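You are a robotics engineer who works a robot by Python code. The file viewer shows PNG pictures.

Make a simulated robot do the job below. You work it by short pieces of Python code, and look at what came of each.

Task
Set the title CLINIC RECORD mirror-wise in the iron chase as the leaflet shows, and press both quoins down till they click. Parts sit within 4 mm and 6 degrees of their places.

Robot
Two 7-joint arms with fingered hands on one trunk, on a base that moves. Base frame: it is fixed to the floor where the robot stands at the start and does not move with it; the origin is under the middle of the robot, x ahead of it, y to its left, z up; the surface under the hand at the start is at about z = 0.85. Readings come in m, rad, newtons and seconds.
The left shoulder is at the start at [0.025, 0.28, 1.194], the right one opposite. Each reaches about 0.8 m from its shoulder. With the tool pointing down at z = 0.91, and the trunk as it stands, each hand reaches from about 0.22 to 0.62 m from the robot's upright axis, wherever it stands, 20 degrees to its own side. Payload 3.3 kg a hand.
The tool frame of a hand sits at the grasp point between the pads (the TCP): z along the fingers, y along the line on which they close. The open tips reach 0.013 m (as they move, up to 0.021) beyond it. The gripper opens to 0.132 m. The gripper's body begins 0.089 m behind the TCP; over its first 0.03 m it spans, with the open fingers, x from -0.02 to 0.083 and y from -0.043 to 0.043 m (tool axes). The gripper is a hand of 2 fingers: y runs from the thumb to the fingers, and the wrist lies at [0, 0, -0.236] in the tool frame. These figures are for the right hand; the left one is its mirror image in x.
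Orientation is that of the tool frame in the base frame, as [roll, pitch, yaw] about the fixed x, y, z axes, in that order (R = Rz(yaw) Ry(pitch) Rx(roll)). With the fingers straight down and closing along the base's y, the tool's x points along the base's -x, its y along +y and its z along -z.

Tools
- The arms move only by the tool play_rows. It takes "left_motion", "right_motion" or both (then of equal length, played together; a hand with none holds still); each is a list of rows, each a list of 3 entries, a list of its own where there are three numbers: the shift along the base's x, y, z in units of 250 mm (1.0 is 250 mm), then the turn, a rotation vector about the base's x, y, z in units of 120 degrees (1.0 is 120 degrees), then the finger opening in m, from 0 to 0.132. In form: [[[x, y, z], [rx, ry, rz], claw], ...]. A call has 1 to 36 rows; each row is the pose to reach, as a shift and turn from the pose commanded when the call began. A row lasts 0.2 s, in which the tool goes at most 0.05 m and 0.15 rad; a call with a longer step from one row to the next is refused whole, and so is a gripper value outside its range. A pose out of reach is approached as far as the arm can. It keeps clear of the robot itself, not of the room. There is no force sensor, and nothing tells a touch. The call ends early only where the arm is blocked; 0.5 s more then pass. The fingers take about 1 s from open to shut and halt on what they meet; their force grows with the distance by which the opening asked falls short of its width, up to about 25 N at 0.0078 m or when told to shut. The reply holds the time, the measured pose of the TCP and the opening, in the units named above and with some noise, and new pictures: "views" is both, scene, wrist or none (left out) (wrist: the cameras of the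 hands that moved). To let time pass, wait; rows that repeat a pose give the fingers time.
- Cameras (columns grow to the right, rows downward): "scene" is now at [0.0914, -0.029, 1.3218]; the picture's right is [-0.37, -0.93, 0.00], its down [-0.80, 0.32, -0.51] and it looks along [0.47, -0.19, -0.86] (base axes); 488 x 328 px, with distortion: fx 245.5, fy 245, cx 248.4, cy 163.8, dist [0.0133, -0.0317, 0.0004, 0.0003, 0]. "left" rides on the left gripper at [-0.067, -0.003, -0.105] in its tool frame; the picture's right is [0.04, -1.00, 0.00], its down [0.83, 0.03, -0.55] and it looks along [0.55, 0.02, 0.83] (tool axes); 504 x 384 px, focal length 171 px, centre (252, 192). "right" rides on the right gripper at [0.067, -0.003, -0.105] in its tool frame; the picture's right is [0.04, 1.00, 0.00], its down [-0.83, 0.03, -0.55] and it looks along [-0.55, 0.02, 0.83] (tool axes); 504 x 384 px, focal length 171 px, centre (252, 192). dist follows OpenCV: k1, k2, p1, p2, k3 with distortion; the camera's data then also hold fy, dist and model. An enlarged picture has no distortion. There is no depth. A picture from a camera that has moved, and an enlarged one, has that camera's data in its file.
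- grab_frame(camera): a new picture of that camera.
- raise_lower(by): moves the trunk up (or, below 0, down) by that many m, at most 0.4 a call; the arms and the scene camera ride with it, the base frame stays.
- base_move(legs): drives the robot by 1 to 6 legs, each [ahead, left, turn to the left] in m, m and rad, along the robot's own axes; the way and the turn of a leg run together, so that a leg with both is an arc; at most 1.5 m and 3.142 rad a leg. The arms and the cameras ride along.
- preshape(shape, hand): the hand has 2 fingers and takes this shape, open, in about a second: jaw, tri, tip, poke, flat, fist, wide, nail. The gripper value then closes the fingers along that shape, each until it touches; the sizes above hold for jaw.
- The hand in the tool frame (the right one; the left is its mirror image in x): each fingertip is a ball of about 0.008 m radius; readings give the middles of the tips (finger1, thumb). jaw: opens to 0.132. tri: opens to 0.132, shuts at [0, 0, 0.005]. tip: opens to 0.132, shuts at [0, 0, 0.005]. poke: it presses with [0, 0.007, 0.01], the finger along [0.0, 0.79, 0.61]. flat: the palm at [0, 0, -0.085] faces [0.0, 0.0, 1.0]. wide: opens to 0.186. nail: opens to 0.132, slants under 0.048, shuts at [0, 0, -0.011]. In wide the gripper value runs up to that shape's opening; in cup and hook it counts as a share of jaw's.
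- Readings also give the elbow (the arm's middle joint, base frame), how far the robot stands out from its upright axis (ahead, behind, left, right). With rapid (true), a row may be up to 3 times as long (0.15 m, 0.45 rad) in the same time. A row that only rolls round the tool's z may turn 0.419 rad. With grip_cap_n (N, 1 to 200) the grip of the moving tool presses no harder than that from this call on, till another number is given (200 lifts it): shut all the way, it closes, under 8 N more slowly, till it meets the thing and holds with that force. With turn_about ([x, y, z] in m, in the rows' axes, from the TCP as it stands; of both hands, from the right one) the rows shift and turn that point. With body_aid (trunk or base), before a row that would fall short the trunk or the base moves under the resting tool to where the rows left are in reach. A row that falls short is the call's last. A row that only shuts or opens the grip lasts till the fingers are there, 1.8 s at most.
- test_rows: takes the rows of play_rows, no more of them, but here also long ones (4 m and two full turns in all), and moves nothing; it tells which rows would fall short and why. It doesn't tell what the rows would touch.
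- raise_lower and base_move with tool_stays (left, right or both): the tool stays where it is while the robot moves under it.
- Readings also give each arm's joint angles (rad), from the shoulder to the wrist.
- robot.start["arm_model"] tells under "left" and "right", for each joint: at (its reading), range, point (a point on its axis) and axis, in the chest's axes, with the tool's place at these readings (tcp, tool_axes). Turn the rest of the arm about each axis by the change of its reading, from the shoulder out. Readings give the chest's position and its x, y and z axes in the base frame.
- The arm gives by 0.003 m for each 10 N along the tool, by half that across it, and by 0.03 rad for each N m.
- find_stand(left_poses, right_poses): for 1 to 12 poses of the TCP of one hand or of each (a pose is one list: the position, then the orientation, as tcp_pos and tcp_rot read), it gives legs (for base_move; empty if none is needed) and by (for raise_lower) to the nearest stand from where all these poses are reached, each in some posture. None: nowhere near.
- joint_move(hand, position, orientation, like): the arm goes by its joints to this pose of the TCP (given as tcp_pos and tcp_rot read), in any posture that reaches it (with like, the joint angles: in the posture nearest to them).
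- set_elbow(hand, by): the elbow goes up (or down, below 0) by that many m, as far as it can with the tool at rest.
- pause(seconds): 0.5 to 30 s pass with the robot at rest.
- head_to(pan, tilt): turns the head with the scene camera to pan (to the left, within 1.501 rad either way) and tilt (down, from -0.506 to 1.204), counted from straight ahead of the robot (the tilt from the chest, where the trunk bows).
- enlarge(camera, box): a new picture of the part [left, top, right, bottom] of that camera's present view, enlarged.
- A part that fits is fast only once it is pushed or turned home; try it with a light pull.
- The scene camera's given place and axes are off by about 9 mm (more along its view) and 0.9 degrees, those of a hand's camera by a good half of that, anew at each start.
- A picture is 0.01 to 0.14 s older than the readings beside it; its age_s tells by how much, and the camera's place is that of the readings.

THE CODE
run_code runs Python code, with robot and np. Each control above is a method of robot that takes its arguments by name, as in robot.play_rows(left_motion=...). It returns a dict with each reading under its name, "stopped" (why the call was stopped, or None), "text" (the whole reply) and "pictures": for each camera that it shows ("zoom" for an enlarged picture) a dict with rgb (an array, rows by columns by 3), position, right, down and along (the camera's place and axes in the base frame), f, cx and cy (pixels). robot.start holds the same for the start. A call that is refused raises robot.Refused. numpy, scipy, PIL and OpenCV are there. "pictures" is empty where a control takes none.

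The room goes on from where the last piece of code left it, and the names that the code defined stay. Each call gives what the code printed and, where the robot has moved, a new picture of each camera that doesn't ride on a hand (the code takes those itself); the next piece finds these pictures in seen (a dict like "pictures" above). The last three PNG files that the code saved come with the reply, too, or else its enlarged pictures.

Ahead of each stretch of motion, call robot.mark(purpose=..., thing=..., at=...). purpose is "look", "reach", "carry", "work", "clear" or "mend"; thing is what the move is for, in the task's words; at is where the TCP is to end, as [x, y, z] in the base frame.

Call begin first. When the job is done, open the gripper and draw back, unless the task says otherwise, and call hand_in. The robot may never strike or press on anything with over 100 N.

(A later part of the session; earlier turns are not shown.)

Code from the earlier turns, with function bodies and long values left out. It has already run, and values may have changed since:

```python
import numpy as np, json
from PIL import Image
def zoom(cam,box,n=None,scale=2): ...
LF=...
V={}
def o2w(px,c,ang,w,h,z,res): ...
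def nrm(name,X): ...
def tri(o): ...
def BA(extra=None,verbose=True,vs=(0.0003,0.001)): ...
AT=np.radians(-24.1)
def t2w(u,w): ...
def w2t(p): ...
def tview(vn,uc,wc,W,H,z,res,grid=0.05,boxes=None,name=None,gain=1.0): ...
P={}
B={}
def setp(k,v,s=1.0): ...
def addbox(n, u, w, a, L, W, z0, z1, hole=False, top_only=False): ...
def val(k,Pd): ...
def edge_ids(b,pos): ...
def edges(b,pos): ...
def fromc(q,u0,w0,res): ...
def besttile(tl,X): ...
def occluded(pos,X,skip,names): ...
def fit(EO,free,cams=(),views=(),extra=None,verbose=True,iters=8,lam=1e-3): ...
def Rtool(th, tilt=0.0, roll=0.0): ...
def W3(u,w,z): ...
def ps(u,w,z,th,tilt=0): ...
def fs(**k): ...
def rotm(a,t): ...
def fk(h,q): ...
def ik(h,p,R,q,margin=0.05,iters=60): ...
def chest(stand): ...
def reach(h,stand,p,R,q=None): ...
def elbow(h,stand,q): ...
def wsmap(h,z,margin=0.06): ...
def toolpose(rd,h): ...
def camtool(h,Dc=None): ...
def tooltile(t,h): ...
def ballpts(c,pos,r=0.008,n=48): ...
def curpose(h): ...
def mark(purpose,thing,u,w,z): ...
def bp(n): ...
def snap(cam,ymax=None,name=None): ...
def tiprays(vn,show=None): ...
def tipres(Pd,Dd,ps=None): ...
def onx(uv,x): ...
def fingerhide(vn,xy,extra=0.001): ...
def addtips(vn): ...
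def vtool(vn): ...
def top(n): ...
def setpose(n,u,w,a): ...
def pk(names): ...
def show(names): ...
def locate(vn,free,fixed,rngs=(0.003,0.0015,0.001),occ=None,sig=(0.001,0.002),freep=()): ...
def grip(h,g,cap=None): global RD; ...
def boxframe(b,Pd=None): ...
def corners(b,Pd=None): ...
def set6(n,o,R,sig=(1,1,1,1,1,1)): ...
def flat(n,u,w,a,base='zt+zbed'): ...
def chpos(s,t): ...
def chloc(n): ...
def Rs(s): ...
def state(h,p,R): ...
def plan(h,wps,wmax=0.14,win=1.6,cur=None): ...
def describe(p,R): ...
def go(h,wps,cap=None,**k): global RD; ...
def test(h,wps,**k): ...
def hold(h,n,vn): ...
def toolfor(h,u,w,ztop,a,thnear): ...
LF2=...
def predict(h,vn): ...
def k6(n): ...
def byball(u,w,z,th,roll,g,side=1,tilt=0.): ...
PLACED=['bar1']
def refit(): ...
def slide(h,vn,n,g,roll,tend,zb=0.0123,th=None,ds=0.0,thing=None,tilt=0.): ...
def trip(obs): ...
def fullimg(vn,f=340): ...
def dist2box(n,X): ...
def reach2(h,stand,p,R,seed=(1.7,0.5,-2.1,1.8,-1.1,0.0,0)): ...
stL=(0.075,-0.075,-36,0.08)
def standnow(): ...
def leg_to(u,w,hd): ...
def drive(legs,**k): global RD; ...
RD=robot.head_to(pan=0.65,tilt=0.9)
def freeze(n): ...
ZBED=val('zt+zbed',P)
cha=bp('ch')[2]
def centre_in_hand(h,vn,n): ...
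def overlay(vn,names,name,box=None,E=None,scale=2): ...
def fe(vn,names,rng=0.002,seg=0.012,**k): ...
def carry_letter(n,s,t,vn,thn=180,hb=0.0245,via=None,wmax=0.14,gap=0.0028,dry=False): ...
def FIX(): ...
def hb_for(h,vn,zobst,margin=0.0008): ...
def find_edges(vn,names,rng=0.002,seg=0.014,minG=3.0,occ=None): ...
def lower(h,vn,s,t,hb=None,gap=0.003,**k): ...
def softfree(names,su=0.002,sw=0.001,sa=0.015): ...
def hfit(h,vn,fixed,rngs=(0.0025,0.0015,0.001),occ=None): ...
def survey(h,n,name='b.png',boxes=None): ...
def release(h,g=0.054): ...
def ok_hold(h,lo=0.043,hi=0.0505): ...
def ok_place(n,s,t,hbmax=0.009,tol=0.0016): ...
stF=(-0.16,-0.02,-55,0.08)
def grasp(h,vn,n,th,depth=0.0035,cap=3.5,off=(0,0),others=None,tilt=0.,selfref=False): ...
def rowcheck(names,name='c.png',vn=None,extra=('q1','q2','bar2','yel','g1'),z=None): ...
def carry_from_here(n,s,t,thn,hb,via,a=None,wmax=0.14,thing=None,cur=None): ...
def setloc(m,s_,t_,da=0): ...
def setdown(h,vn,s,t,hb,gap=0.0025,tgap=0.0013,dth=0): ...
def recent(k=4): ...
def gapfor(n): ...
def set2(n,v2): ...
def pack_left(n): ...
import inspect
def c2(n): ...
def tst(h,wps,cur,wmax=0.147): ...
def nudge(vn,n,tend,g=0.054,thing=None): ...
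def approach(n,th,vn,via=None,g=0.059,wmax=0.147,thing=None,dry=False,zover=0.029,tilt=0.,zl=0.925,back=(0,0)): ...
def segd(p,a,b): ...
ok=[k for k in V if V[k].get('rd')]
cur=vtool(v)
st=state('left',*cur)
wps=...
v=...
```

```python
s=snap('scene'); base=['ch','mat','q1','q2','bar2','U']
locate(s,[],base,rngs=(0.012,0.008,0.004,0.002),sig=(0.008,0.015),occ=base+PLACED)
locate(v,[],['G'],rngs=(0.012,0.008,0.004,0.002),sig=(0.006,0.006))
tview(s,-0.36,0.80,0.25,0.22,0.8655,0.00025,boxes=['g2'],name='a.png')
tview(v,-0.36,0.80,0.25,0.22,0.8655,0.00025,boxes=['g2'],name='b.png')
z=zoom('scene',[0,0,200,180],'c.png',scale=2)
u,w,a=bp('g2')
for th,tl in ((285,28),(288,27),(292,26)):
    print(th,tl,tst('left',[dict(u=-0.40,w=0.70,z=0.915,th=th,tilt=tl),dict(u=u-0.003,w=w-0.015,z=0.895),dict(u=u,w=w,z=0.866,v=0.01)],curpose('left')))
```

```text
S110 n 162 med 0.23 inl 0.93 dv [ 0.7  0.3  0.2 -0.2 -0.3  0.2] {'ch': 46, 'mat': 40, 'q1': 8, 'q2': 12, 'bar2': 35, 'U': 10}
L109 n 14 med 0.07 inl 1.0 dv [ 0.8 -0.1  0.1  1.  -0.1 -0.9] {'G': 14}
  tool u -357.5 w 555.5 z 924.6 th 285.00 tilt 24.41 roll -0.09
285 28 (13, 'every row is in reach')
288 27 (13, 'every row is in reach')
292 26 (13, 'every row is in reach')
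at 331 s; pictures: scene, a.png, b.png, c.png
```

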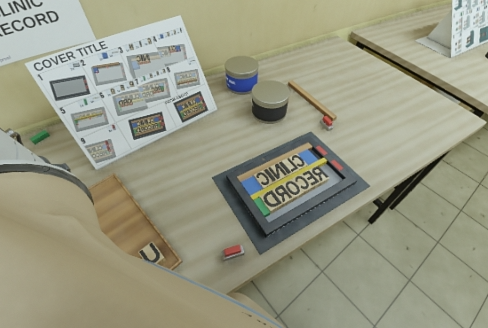

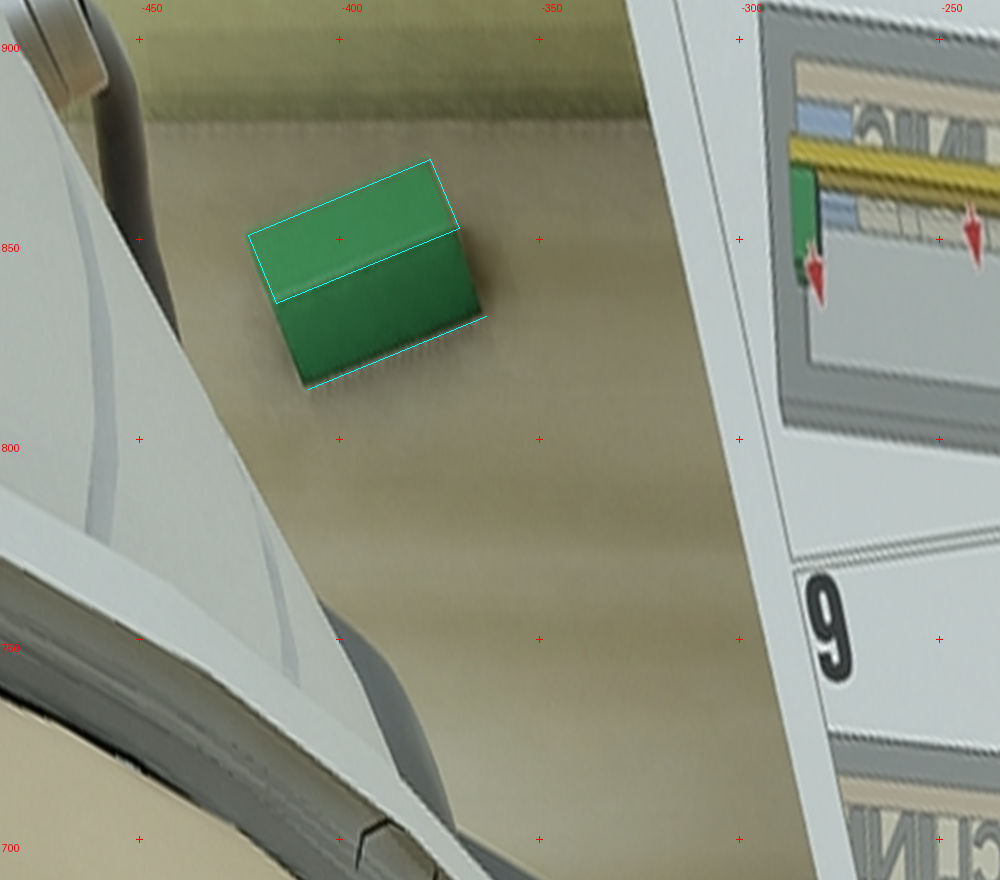

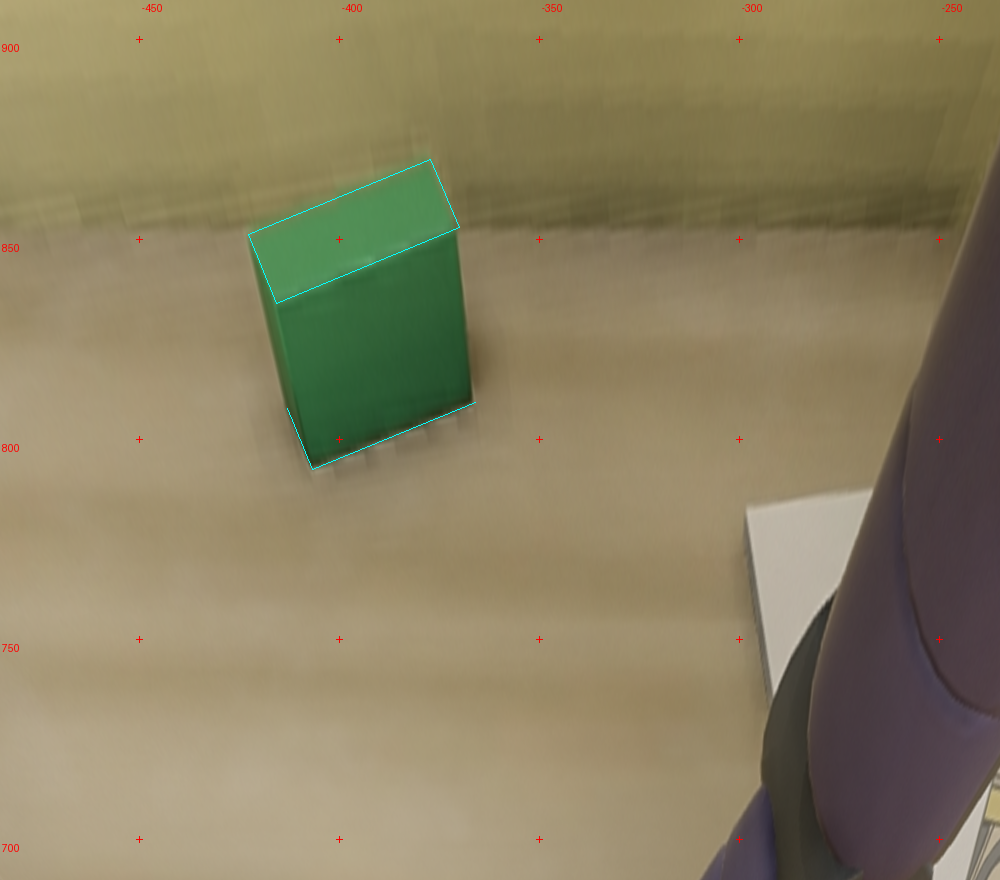

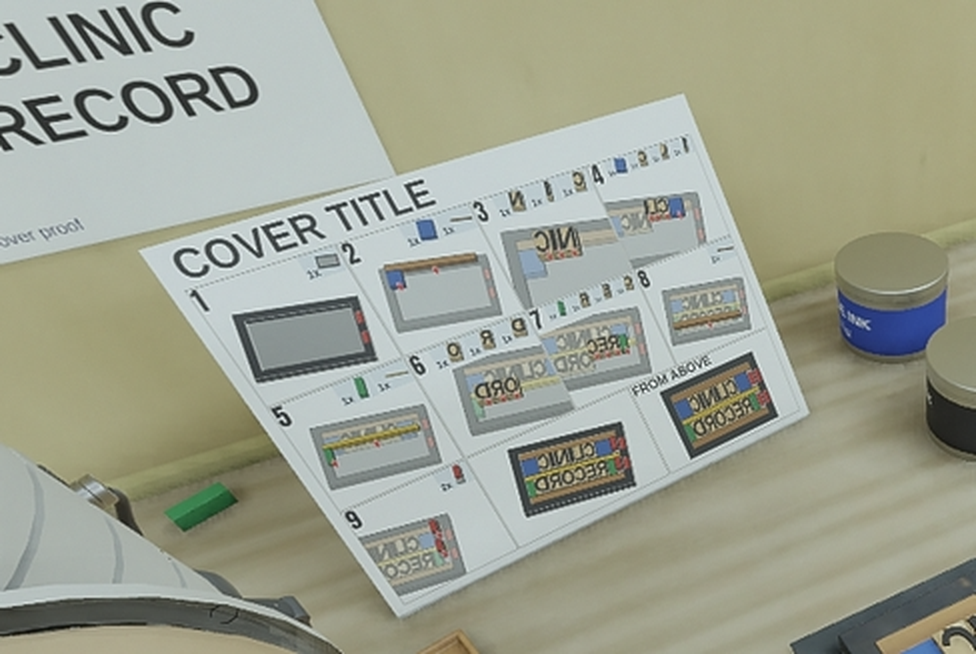

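```python
u,w,a=bp('g2'); THG,TLG=287.0,26.5
wps=[dict(u=-0.405,w=0.68,z=0.915,th=286,tilt=26),dict(u=u-0.004,w=w-0.016,z=0.899,th=THG,tilt=TLG,v=0.034),dict(u=u,w=w-0.004,z=0.892,v=0.01)]
if test('left',wps,cur=vtool(v)):
    go('left',wps,cur=vtool(v)); v1=snap('left')
    locate(v1,[],['g2'],rngs=(0.006,0.004,0.002,0.001),sig=(0.003,0.003))
    tview(v1,u,w,0.2,0.16,top('g2'),0.0002,boxes=['g2'],name='b.png')
    z=zoom('scene',[0,0,160,160],'c.png',scale=2)
```

```text
12 rows: every row is in reach
12 rows; stopped: None | aim [-396.6  848.   892. ] [ 2.87e+02  2.65e+01 -9.00e-02] | at u -396.2 w 847.7 z 890.9 th 287.23 tilt 26.41 roll -0.01 | width 0.0586
  q [1.651, 1.59, -2.463, 0.724, -0.628, 0.222, 0.949] tips [[-0.0003, 0.0378, 0.0045], [-0.0005, -0.038, 0.005]] t 334.0
L111 n 16 med 0.23 inl 1.0 dv [ 0.3 -1.1  0.5 -0.3  0.3  0.1] {'g2': 16}
  tool u -395.4 w 848.4 z 891.3 th 287.25 tilt 26.39 roll -0.03
at 334 s; pictures: scene, b.png, c.png
```

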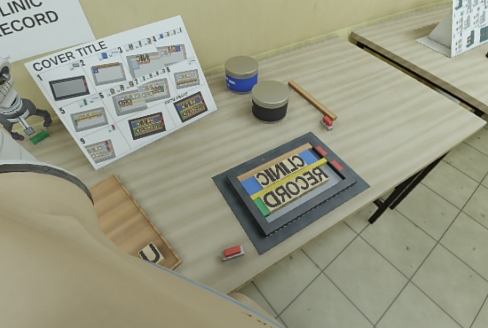

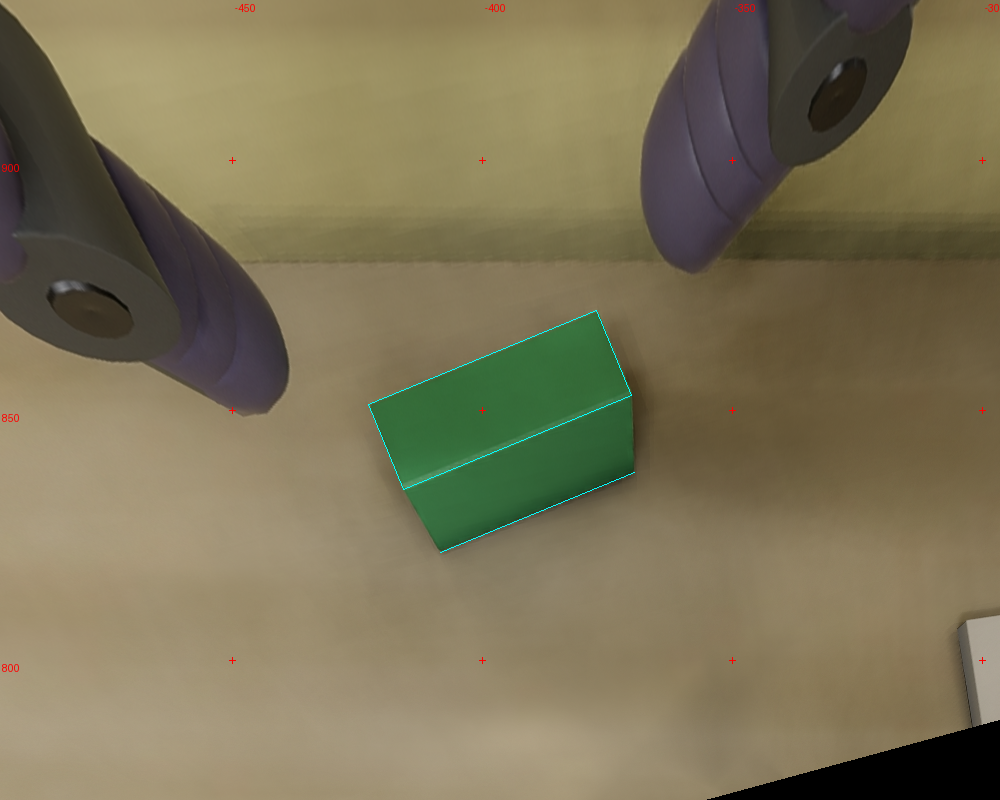

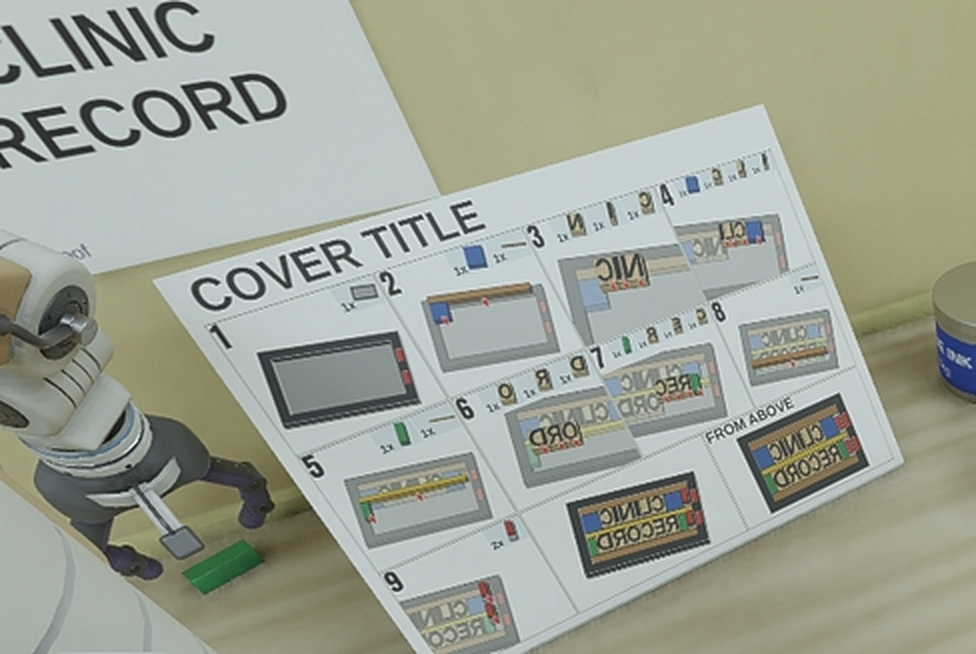

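```python
def carry_letter(n,s,t,vn,thn=180,hb=0.0245,via=None,wmax=0.14,gap=0.0028,dry=False,thing=None,h='left',lift=0.03):
    u,w=chpos(s+gap,t); a=cha
    tg=min([toolfor(h,u,w,ZBED+hb+val(B[n]['z1'],P)-val(B[n]['z0'],P),cha+k,thn) for k in (0,180)],key=lambda d:abs(d['th']-thn))
    st=state(h,*vtool(vn)); zl=0.918; pts=via
    pts=[st[:2]]+[np.array(p) for p in pts]+[np.array([tg['u'],tg['w']])]; ln=np.cumsum([0]+[np.linalg.norm(b-a) for a,b in zip(pts[:-1],pts[1:])])
    wps=[dict(z=st[2]+lift,v=0.011)]
    for p,l in list(zip(pts,ln))[1:-1]: wps.append(dict(u=p[0],w=p[1],z=zl+0.006,th=st[3]+(tg['th']-st[3])*l/ln[-1]))
    wps+=[dict(tg,z=max(zl,tg['z']+0.008)),dict(tg,v=0.012)]
    if not test(h,wps,cur=vtool(vn),wmax=wmax) or dry: return None
    mark('carry',thing or 'letter '+n[0],tg['u'],tg['w'],tg['z']-0.015); go(h,wps,cur=vtool(vn),wmax=wmax)
    v=snap(h); hfit(h,v,FIX())
    tview(v,u,w,0.2,0.14,top(n)+P[n+'.dz'],0.0002,boxes=[n,'ch']+PLACED,name='b.png')
    return v
n='g2'
v=grasp('left',v1,n,292,cap=3,depth=0.0033,others=['g2'],tilt=26,selfref=True)
print(ok_hold('left'))
carry_letter(n,0.2213,0.1098,v,via=[(-0.40,0.69),(-0.33,0.575),(-0.15,0.545),(0.08,0.43)],hb=0.028,wmax=0.147,gap=0.002,dry=True,lift=0.02)
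```

```text
6 rows; stopped: None | aim [-395.7  850.   866.7] [292.42  26.     0.  ] | at u -398.3 w 848.7 z 866.6 th 292.05 tilt 26.19 roll 0.04 | width 0.0586
  q [1.173, 1.463, -2.32, 0.639, -0.436, 0.351, 1.299] tips [[-0.0003, 0.0378, 0.0045], [-0.0005, -0.038, 0.005]] t 335.6
grip 0.0 -> 0.0448 [[0.0001, 0.0324, 0.0068], [-0.0006, -0.031, 0.0052]] dt 1.0 None | u -397.9 w 849.0 z 866.4 th 292.02 tilt 26.18 roll 0.03
L112 n 16 med 0.3 inl 1.0 dv [ 0.6 -1.8  0.3 -0.7  0.1 -0.6] {'g2': 16}
  tool u -396.4 w 850.3 z 866.8 th 292.00 tilt 26.18 roll -0.01
L112 n 16 med 0.3 inl 1.0 dv [ 0.3 -0.9  0.3 -0.3  0.1 -0.3] {'g2': 16}
  g2 [-397.37, 851.3, -67.72]
  tool u -397.2 w 849.7 z 866.7 th 292.00 tilt 26.18 roll 0.01
  in hand [0.89 0.46 1.77]
True
30 rows: every row is in reach
at 337 s; pictures: scene, a.png
```

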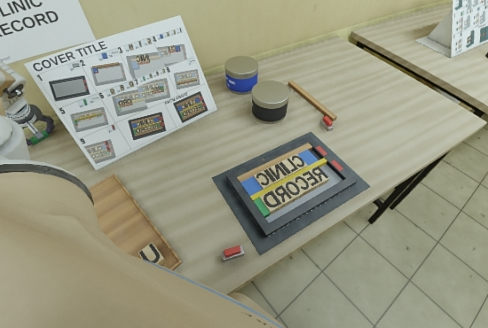

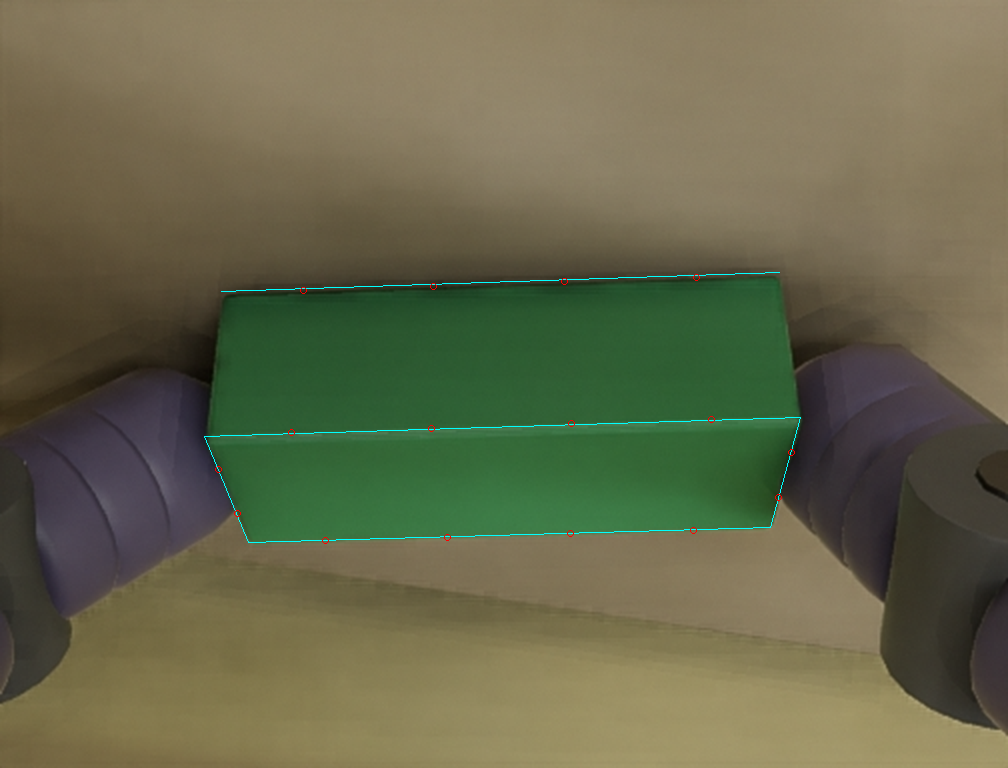

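```python
v2=carry_letter(n,0.2213,0.1098,v,via=[(-0.40,0.69),(-0.33,0.575),(-0.15,0.545),(0.08,0.43)],hb=0.028,wmax=0.147,gap=0.002,lift=0.02,thing='green spacer')
```

```text
30 rows: every row is in reach
30 rows; stopped: None | aim [279.6 279.  902.1] [1.7979e+02 2.6180e+01 1.0000e-02] | at u 279.0 w 279.0 z 902.0 th 179.82 tilt 26.19 roll 0.27 | width 0.0443
  q [1.475, 0.283, -1.74, 1.363, -0.986, -0.349, 0.628] tips [[0.0001, 0.0324, 0.0068], [0.0003, -0.0297, 0.0046]] t 343.8
L113 n 151 med 0.53 inl 0.87 dv [-0.1 -2.   0.6  4.2 -0.1 -1.8] own 22
  held g2 s 224.78 t 109.47 a 0.40 bottom over bed 27.52 tx -0.31 ty -1.06 | tool u 280.6 w 279.4 z 902.2 th 179.76 tilt 25.98 roll 0.16
  row {'O': [105.2, 108.5, -0.1], 'Ca': [137.4, 107.7, -0.3], 'E': [166.4, 107.9, -0.6], 'Ra': [195.2, 108.4, -0.7], 'yel': [125.3, 76.1, -90.0]}
  in hand [1.01 0.53 2.51]
at 344 s; pictures: scene, b.png
```

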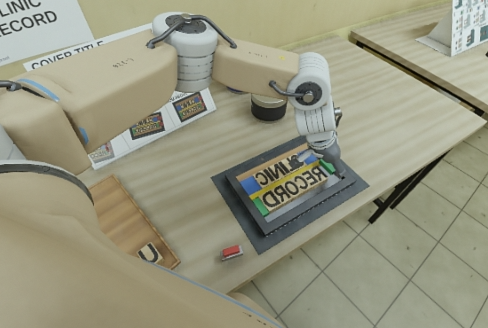

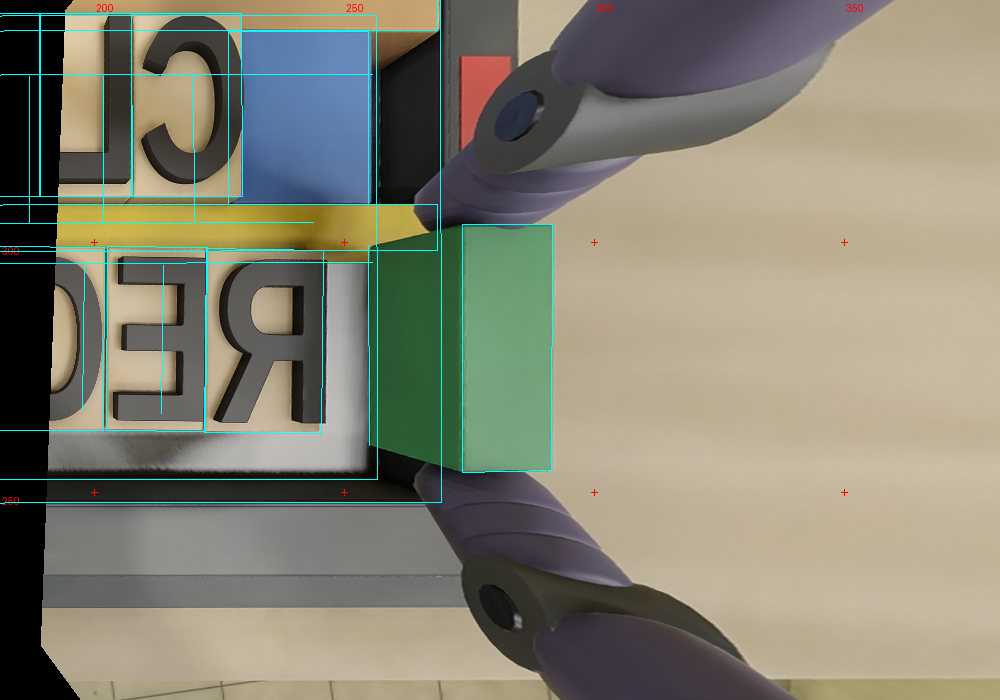

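```python
v=lower('left',v2,0.2200,0.1092,hb=hb_for('left',v2,ZBED+P['hF'],0.0003),tgap=0.0006,gap=0.003)
s=snap('scene'); rowcheck(['Ra','E'],vn=s,name='c.png',extra=('q1','q2','bar2'))
```

```text
hb 10.9
6 rows; stopped: None | aim [275.9 279.7 885.6] [1.7936e+02 2.5980e+01 1.6000e-01] | at u 275.7 w 278.2 z 887.4 th 179.39 tilt 26.22 roll 0.11 | width 0.0444
  q [1.445, 0.29, -1.752, 1.358, -0.949, -0.363, 0.599] tips [[0.0001, 0.0324, 0.0068], [0.0003, -0.0297, 0.0046]] t 345.2
L114 n 132 med 0.43 inl 0.88 dv [ 1.  -2.1  1.2  1.5 -0.1 -2.2] own 16
  held g2 s 222.07 t 109.52 a -0.35 bottom over bed 13.35 tx -0.27 ty -0.44 | tool u 277.1 w 279.7 z 888.4 th 179.28 tilt 26.14 roll 0.07
  row {'O': [105.2, 108.5, -0.1], 'Ca': [136.7, 107.6, -0.4], 'E': [165.7, 108.1, -0.6], 'Ra': [195.2, 108.2, -1.5], 'yel': [125.3, 76.1, -89.9]}
  in hand [1.57 0.83 3.21]
S115 med 0.61 {'Ra': [196.7, 108.6, -0.9], 'E': [165.9, 108.0, -0.7]}
at 345 s; pictures: scene, a.png, c.png
```

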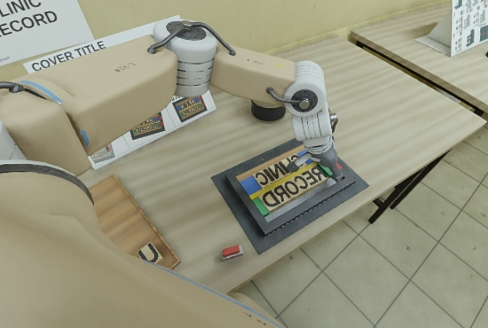

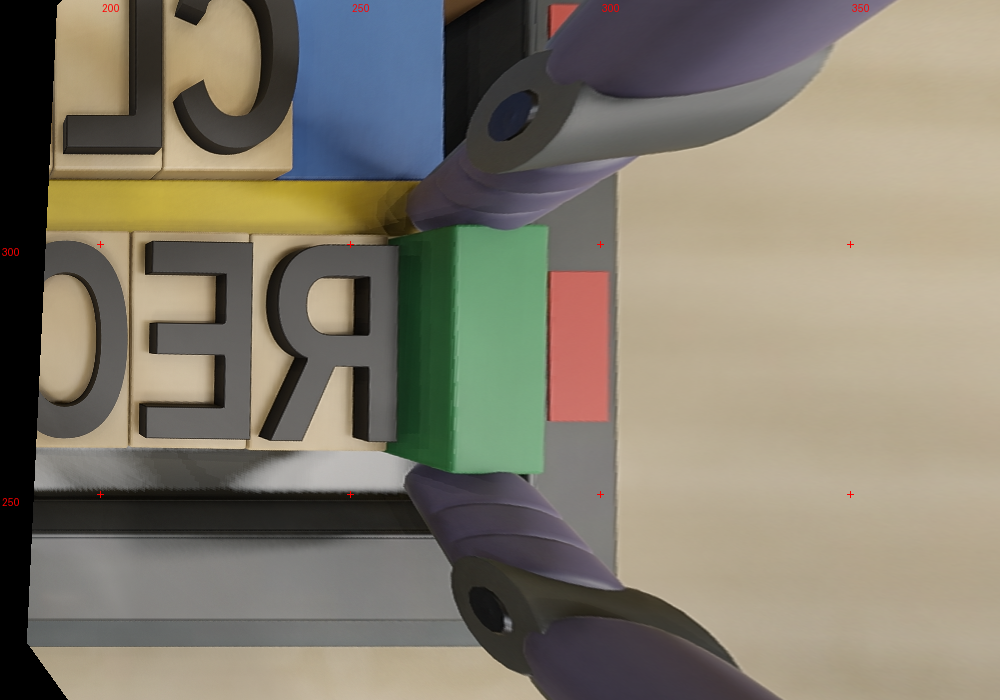

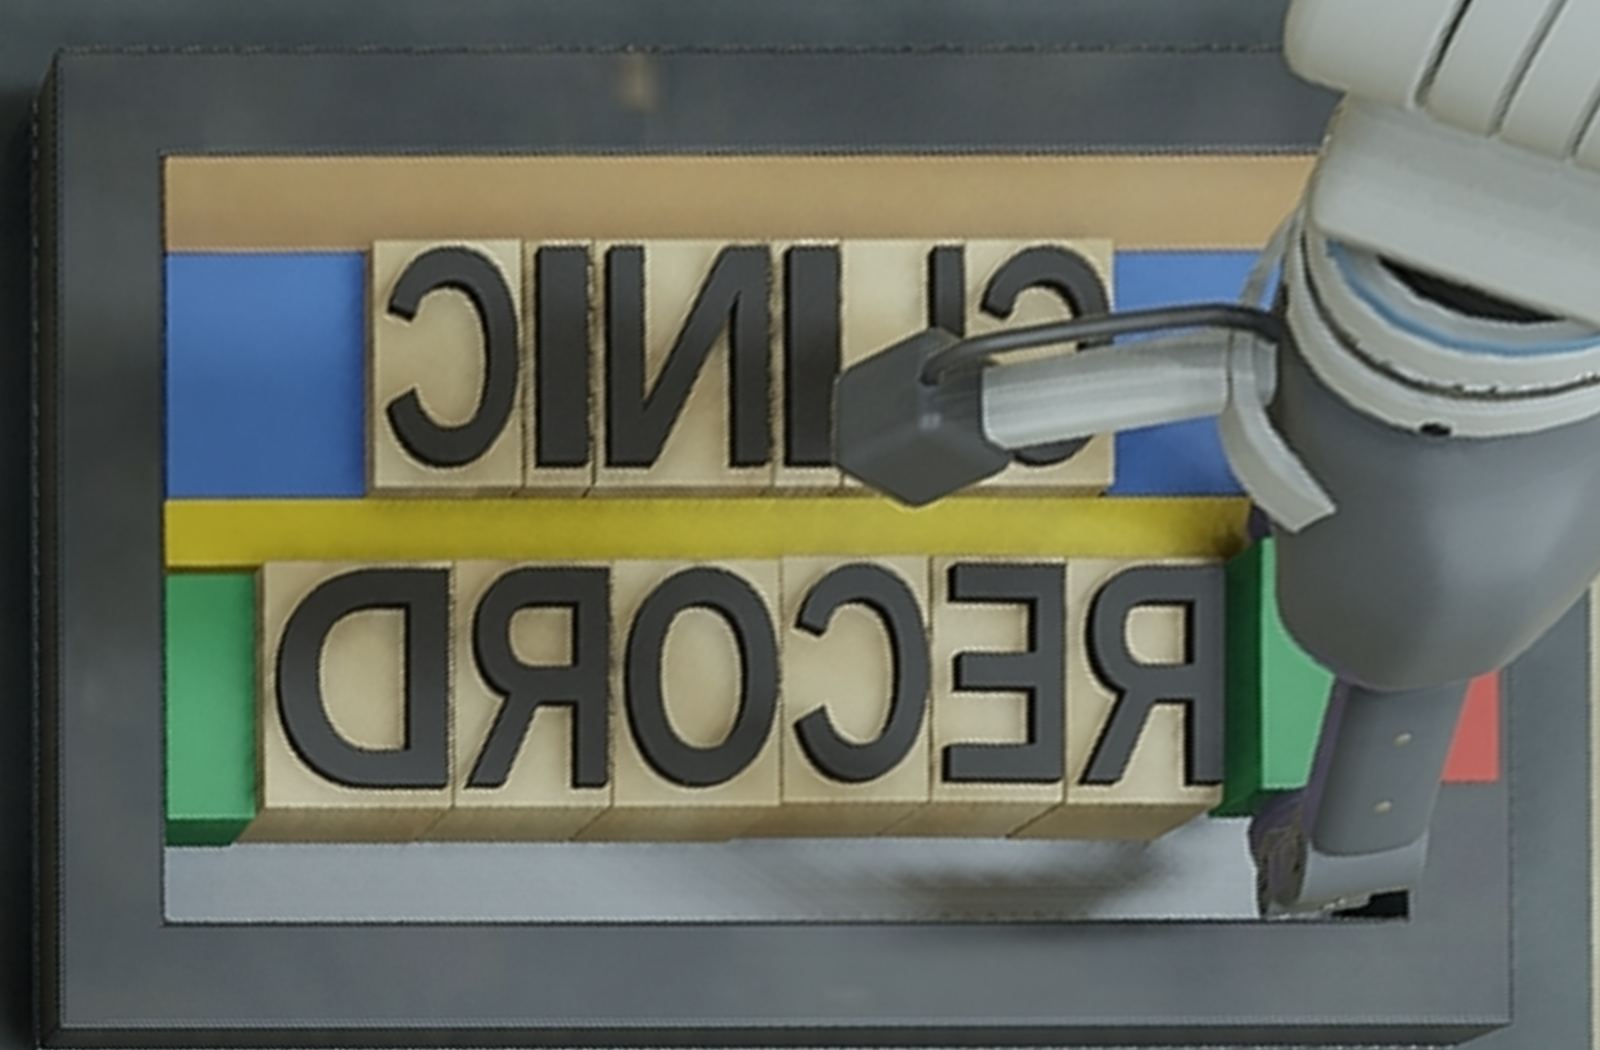

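```python
cur=vtool(v); st=state('left',*cur)
go('left',[dict(u=st[0]-0.0019,z=st[2]-0.0024,th=st[3]+0.4,v=0.003,n=1)],cur=cur)
v=snap('left'); hfit('left',v,FIX()); n='g2'; s_,t_,a_=chloc(n)
if abs(s_-0.2204)<0.0015 and abs(t_-0.1094)<0.0013:
    v=release('left'); rowcheck(['g2','Ra','E'],name='c.png',extra=('q1','q2','bar2'))
```

```text
3 rows; stopped: None | aim [275.2 279.7 886. ] [1.7968e+02 2.6140e+01 7.0000e-02] | at u 274.8 w 278.5 z 888.1 th 179.60 tilt 26.61 roll 0.55 | width 0.0446
  q [1.443, 0.291, -1.752, 1.374, -0.949, -0.386, 0.611] tips [[0.0001, 0.0324, 0.0068], [0.0003, -0.0297, 0.0046]] t 345.9
L116 n 135 med 0.48 inl 0.84 dv [ 0.7 -1.5 -0.1  1.  -0.4 -2.7] own 15
  held g2 s 220.90 t 109.74 a -0.35 bottom over bed 12.85 tx -0.89 ty 1.60 | tool u 275.8 w 279.5 z 887.9 th 179.44 tilt 26.55 roll 0.54
  row {'O': [105.2, 108.5, -0.1], 'Ca': [136.7, 107.1, -0.2], 'E': [165.4, 108.0, 0.0], 'Ra': [195.3, 108.0, -0.5], 'yel': [125.3, 76.2, -89.9]}
  in hand [1.67 0.92 3.28]
grip 0.054 -> 0.0524 [[-0.0001, 0.0366, 0.0063], [0.0004, -0.032, 0.0045]] dt 1.3 None | u 273.3 w 278.2 z 888.3 th 179.55 tilt 26.55 roll 0.40
L117 med 0.47 inl 0.82 tool u 274.9 w 278.2 z 887.2 th 179.35 tilt 26.40 roll 0.46
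  row {'O': [105.2, 108.5, -0.1], 'Ca': [136.6, 107.1, -0.3], 'E': [165.3, 108.0, 0.2], 'Ra': [196.3, 107.9, -0.7], 'g2': [220.5, 111.3, -0.6], 'yel': [125.3, 76.2, -89.8]}
S118 med 0.63 {'g2': [221.6, 110.9, -0.6], 'Ra': [198.6, 108.6, -0.8], 'E': [164.6, 108.0, 0.0]}
at 347 s; pictures: scene, b.png, c.png
```

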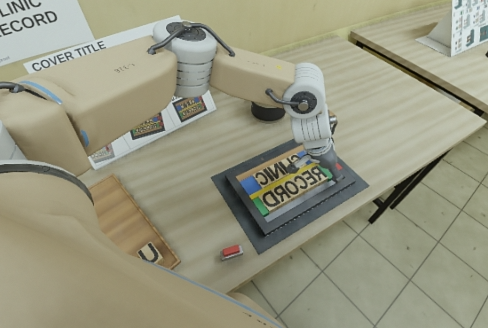

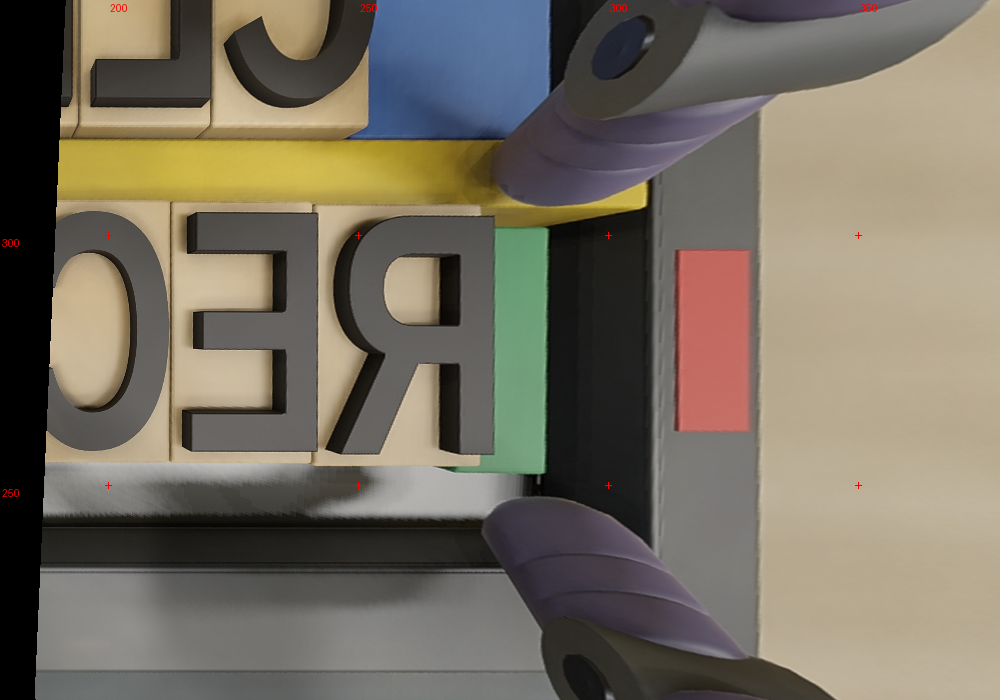

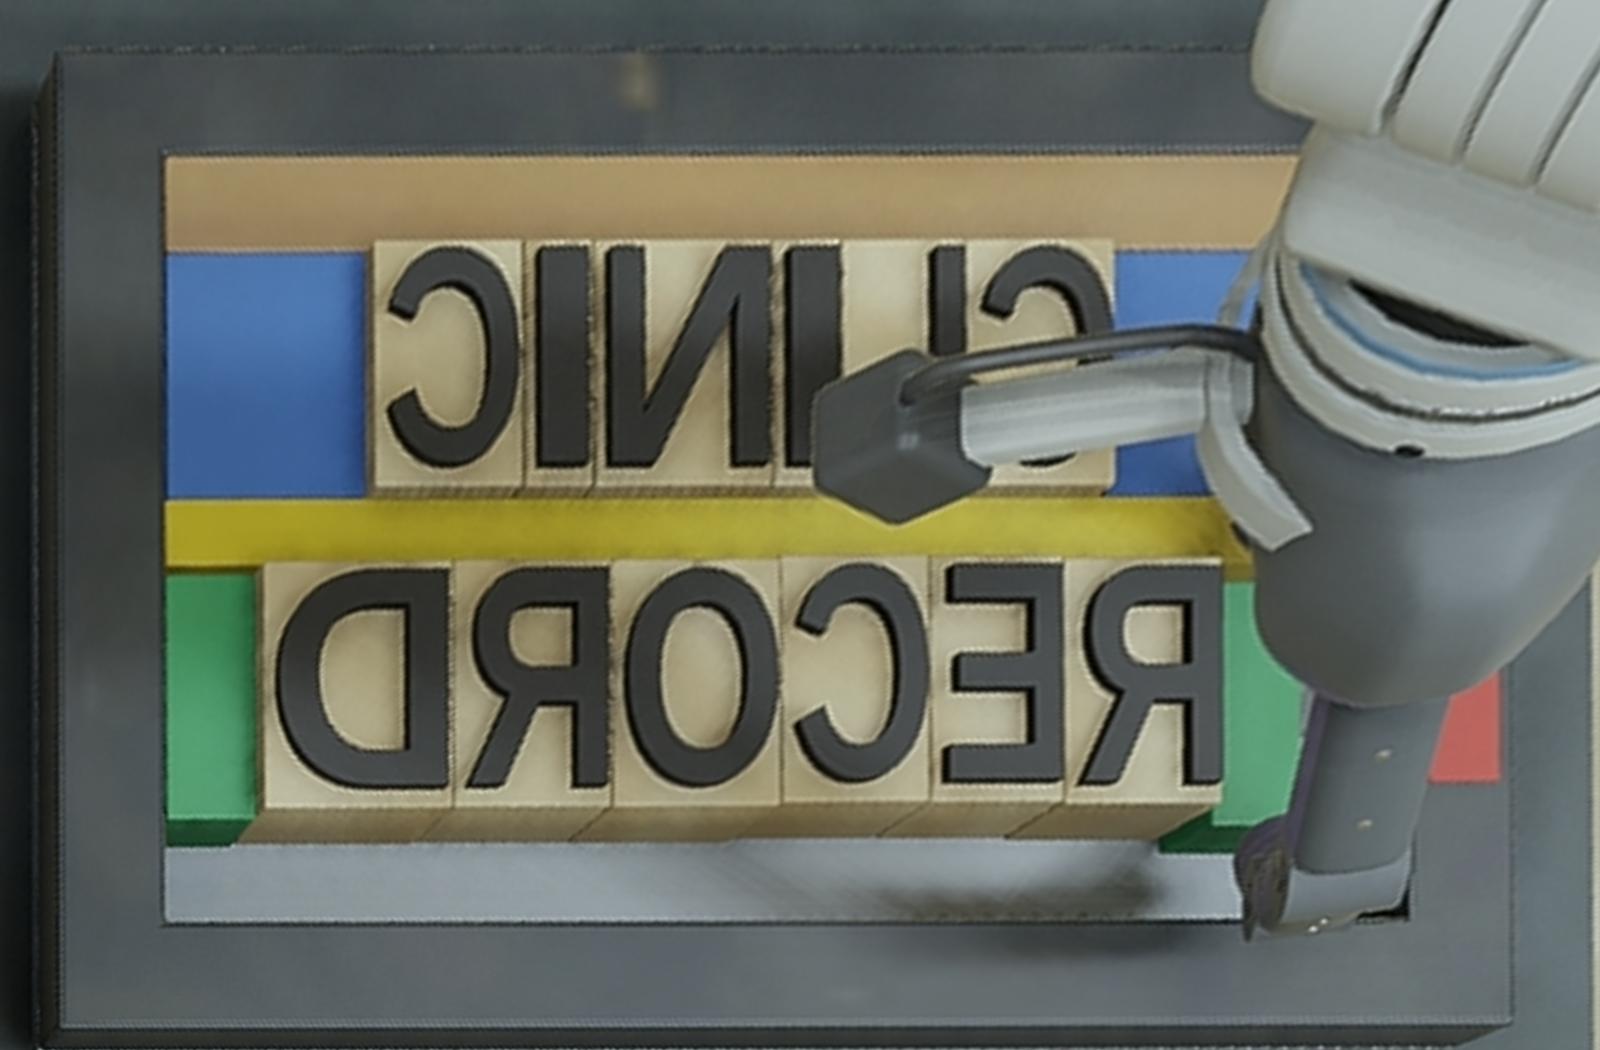

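```python
setloc('Ra',195.0,108.5,-0.5); setloc('E',165.5,108.0); setloc('Ca',137.1,107.7); setloc('g2',220.7,111.2,-0.6)
cur=vtool(v); tl=26.0
wps=[dict(byball(*chpos(0.2210,t),ZBED+z,180+cha,ro,0.054,tilt=tl),v=0.0035,n=1.0) for t,z,ro in [(0.1455,0.0205,7.5),(0.1440,0.0180,9),(0.1402,0.0172,9.5)]]
if test('left',wps,cur=cur):
    mark('work','green spacer',wps[-1]['u'],wps[-1]['w'],wps[-1]['z']); go('left',wps,cur=cur)
    setloc('g2',220.7,108.8); v=survey('left','g2'); rowcheck(['g2'],name='c.png',extra=('q1','q2','bar2'))
```

```text
5 rows: every row is in reach
5 rows; stopped: None | aim [274.1 282.  884.6] [180.06  26.     9.5 ] | at u 271.5 w 278.6 z 882.0 th 180.60 tilt 25.72 roll 8.87 | width 0.0533
  q [1.443, 0.168, -1.778, 1.307, -1.082, -0.499, 0.75] tips [[-0.0005, 0.0346, 0.0053], [0.0, -0.0342, 0.0037]] t 348.7
L119 med 0.83 inl 0.8 tool u 273.4 w 280.8 z 881.6 th 180.36 tilt 25.61 roll 8.83
  row {'O': [105.2, 108.5, -0.1], 'Ca': [136.5, 107.4, -0.3], 'E': [165.2, 108.3, 0.2], 'Ra': [195.9, 108.9, -0.3], 'g2': [220.5, 108.5, -0.5], 'yel': [125.4, 75.7, 89.5]}
S120 med 0.73 {'g2': [220.5, 108.4, -0.6]}
at 349 s; pictures: scene, b.png, c.png
```

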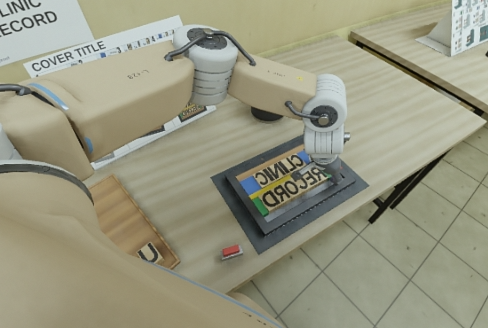

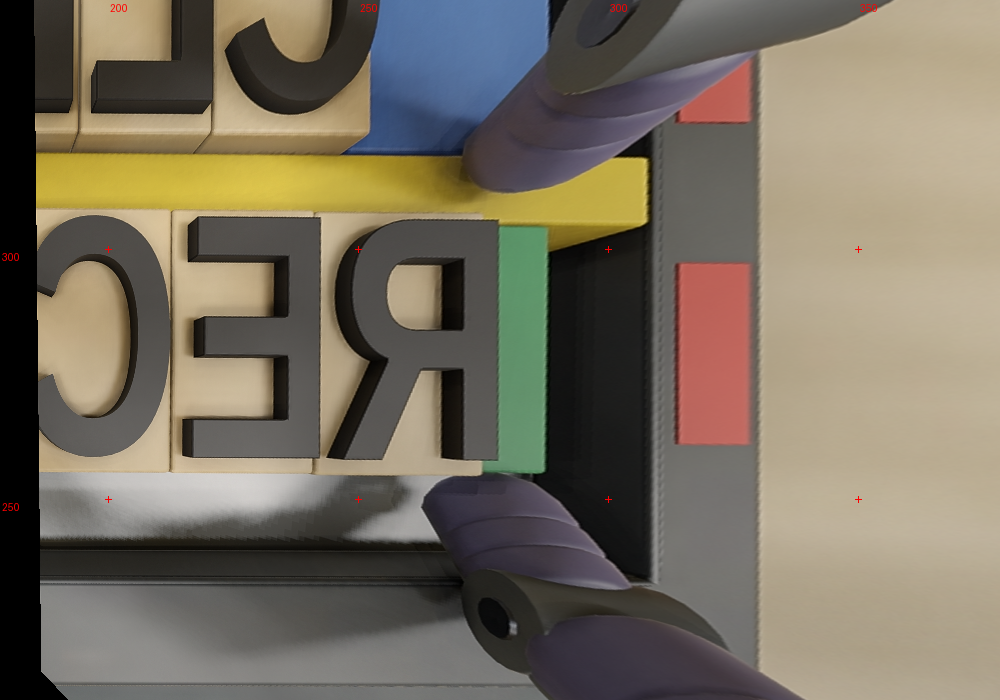

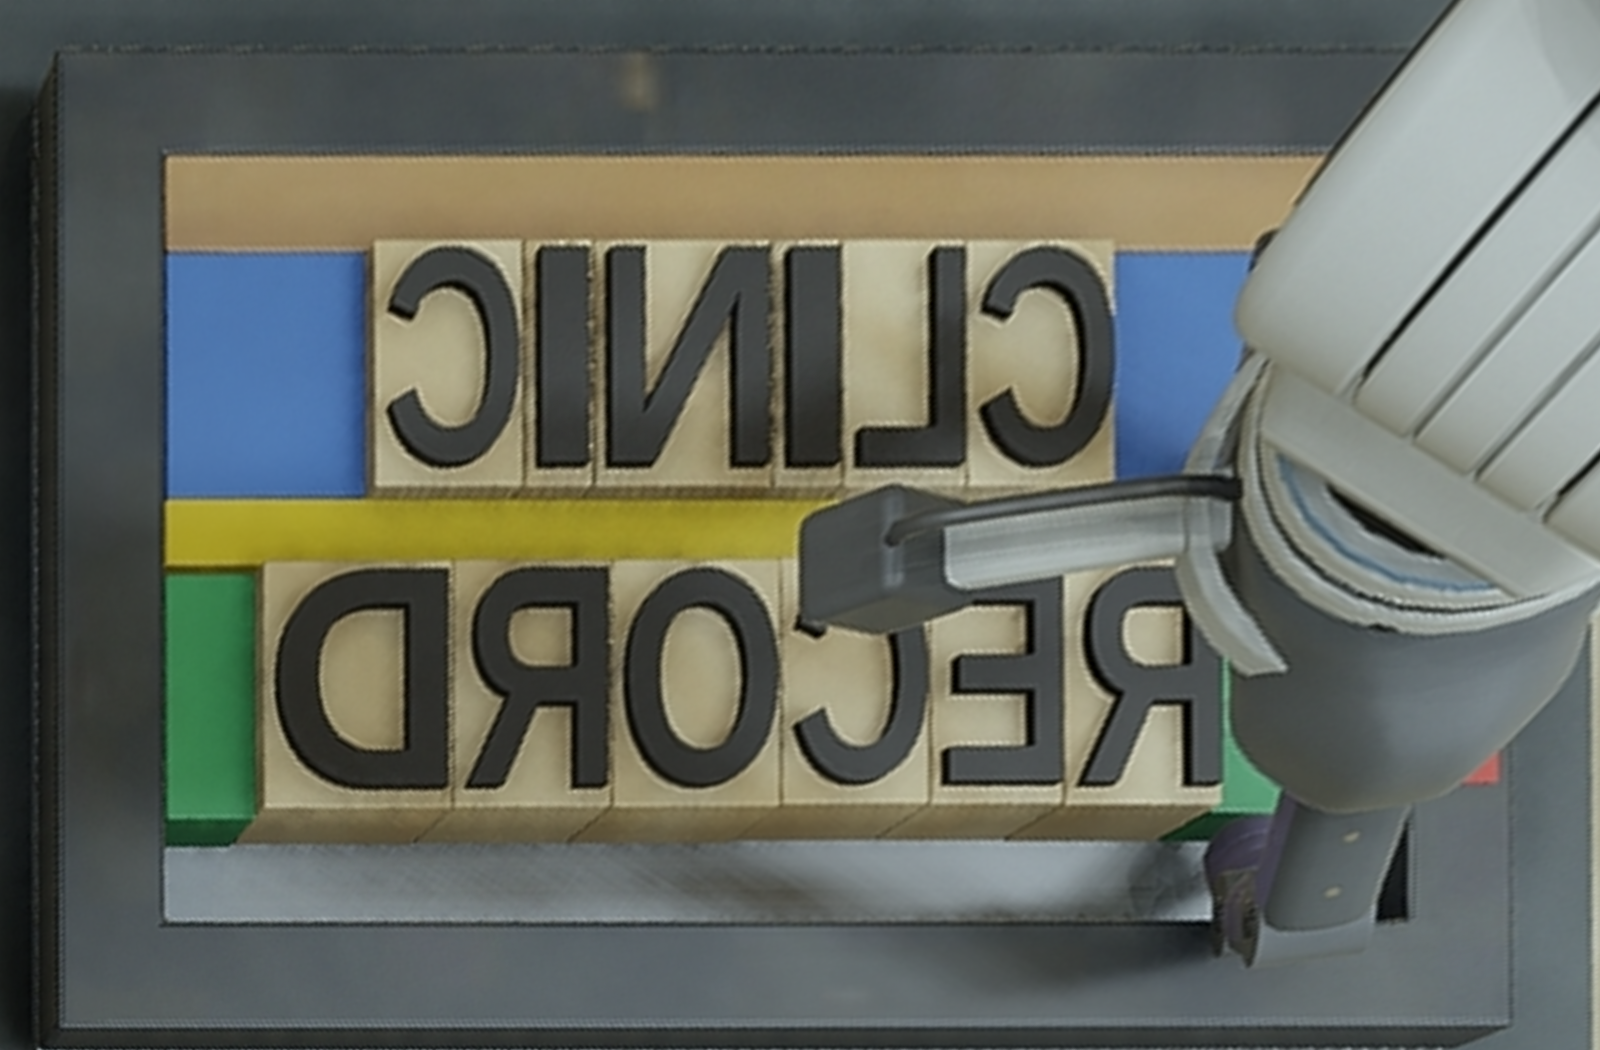

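```python
z1=zoom('scene',[208,236,258,270],'a.png',scale=2)
z2=zoom('scene',[75,95,175,170],'b.png',scale=2)
z3=zoom('scene',[305,108,355,142],'c.png',scale=2)
print(type(LF),type(LF2))
```

```text
<class 'list'> <class 'list'>
at 349 s; pictures: a.png, b.png, c.png
```

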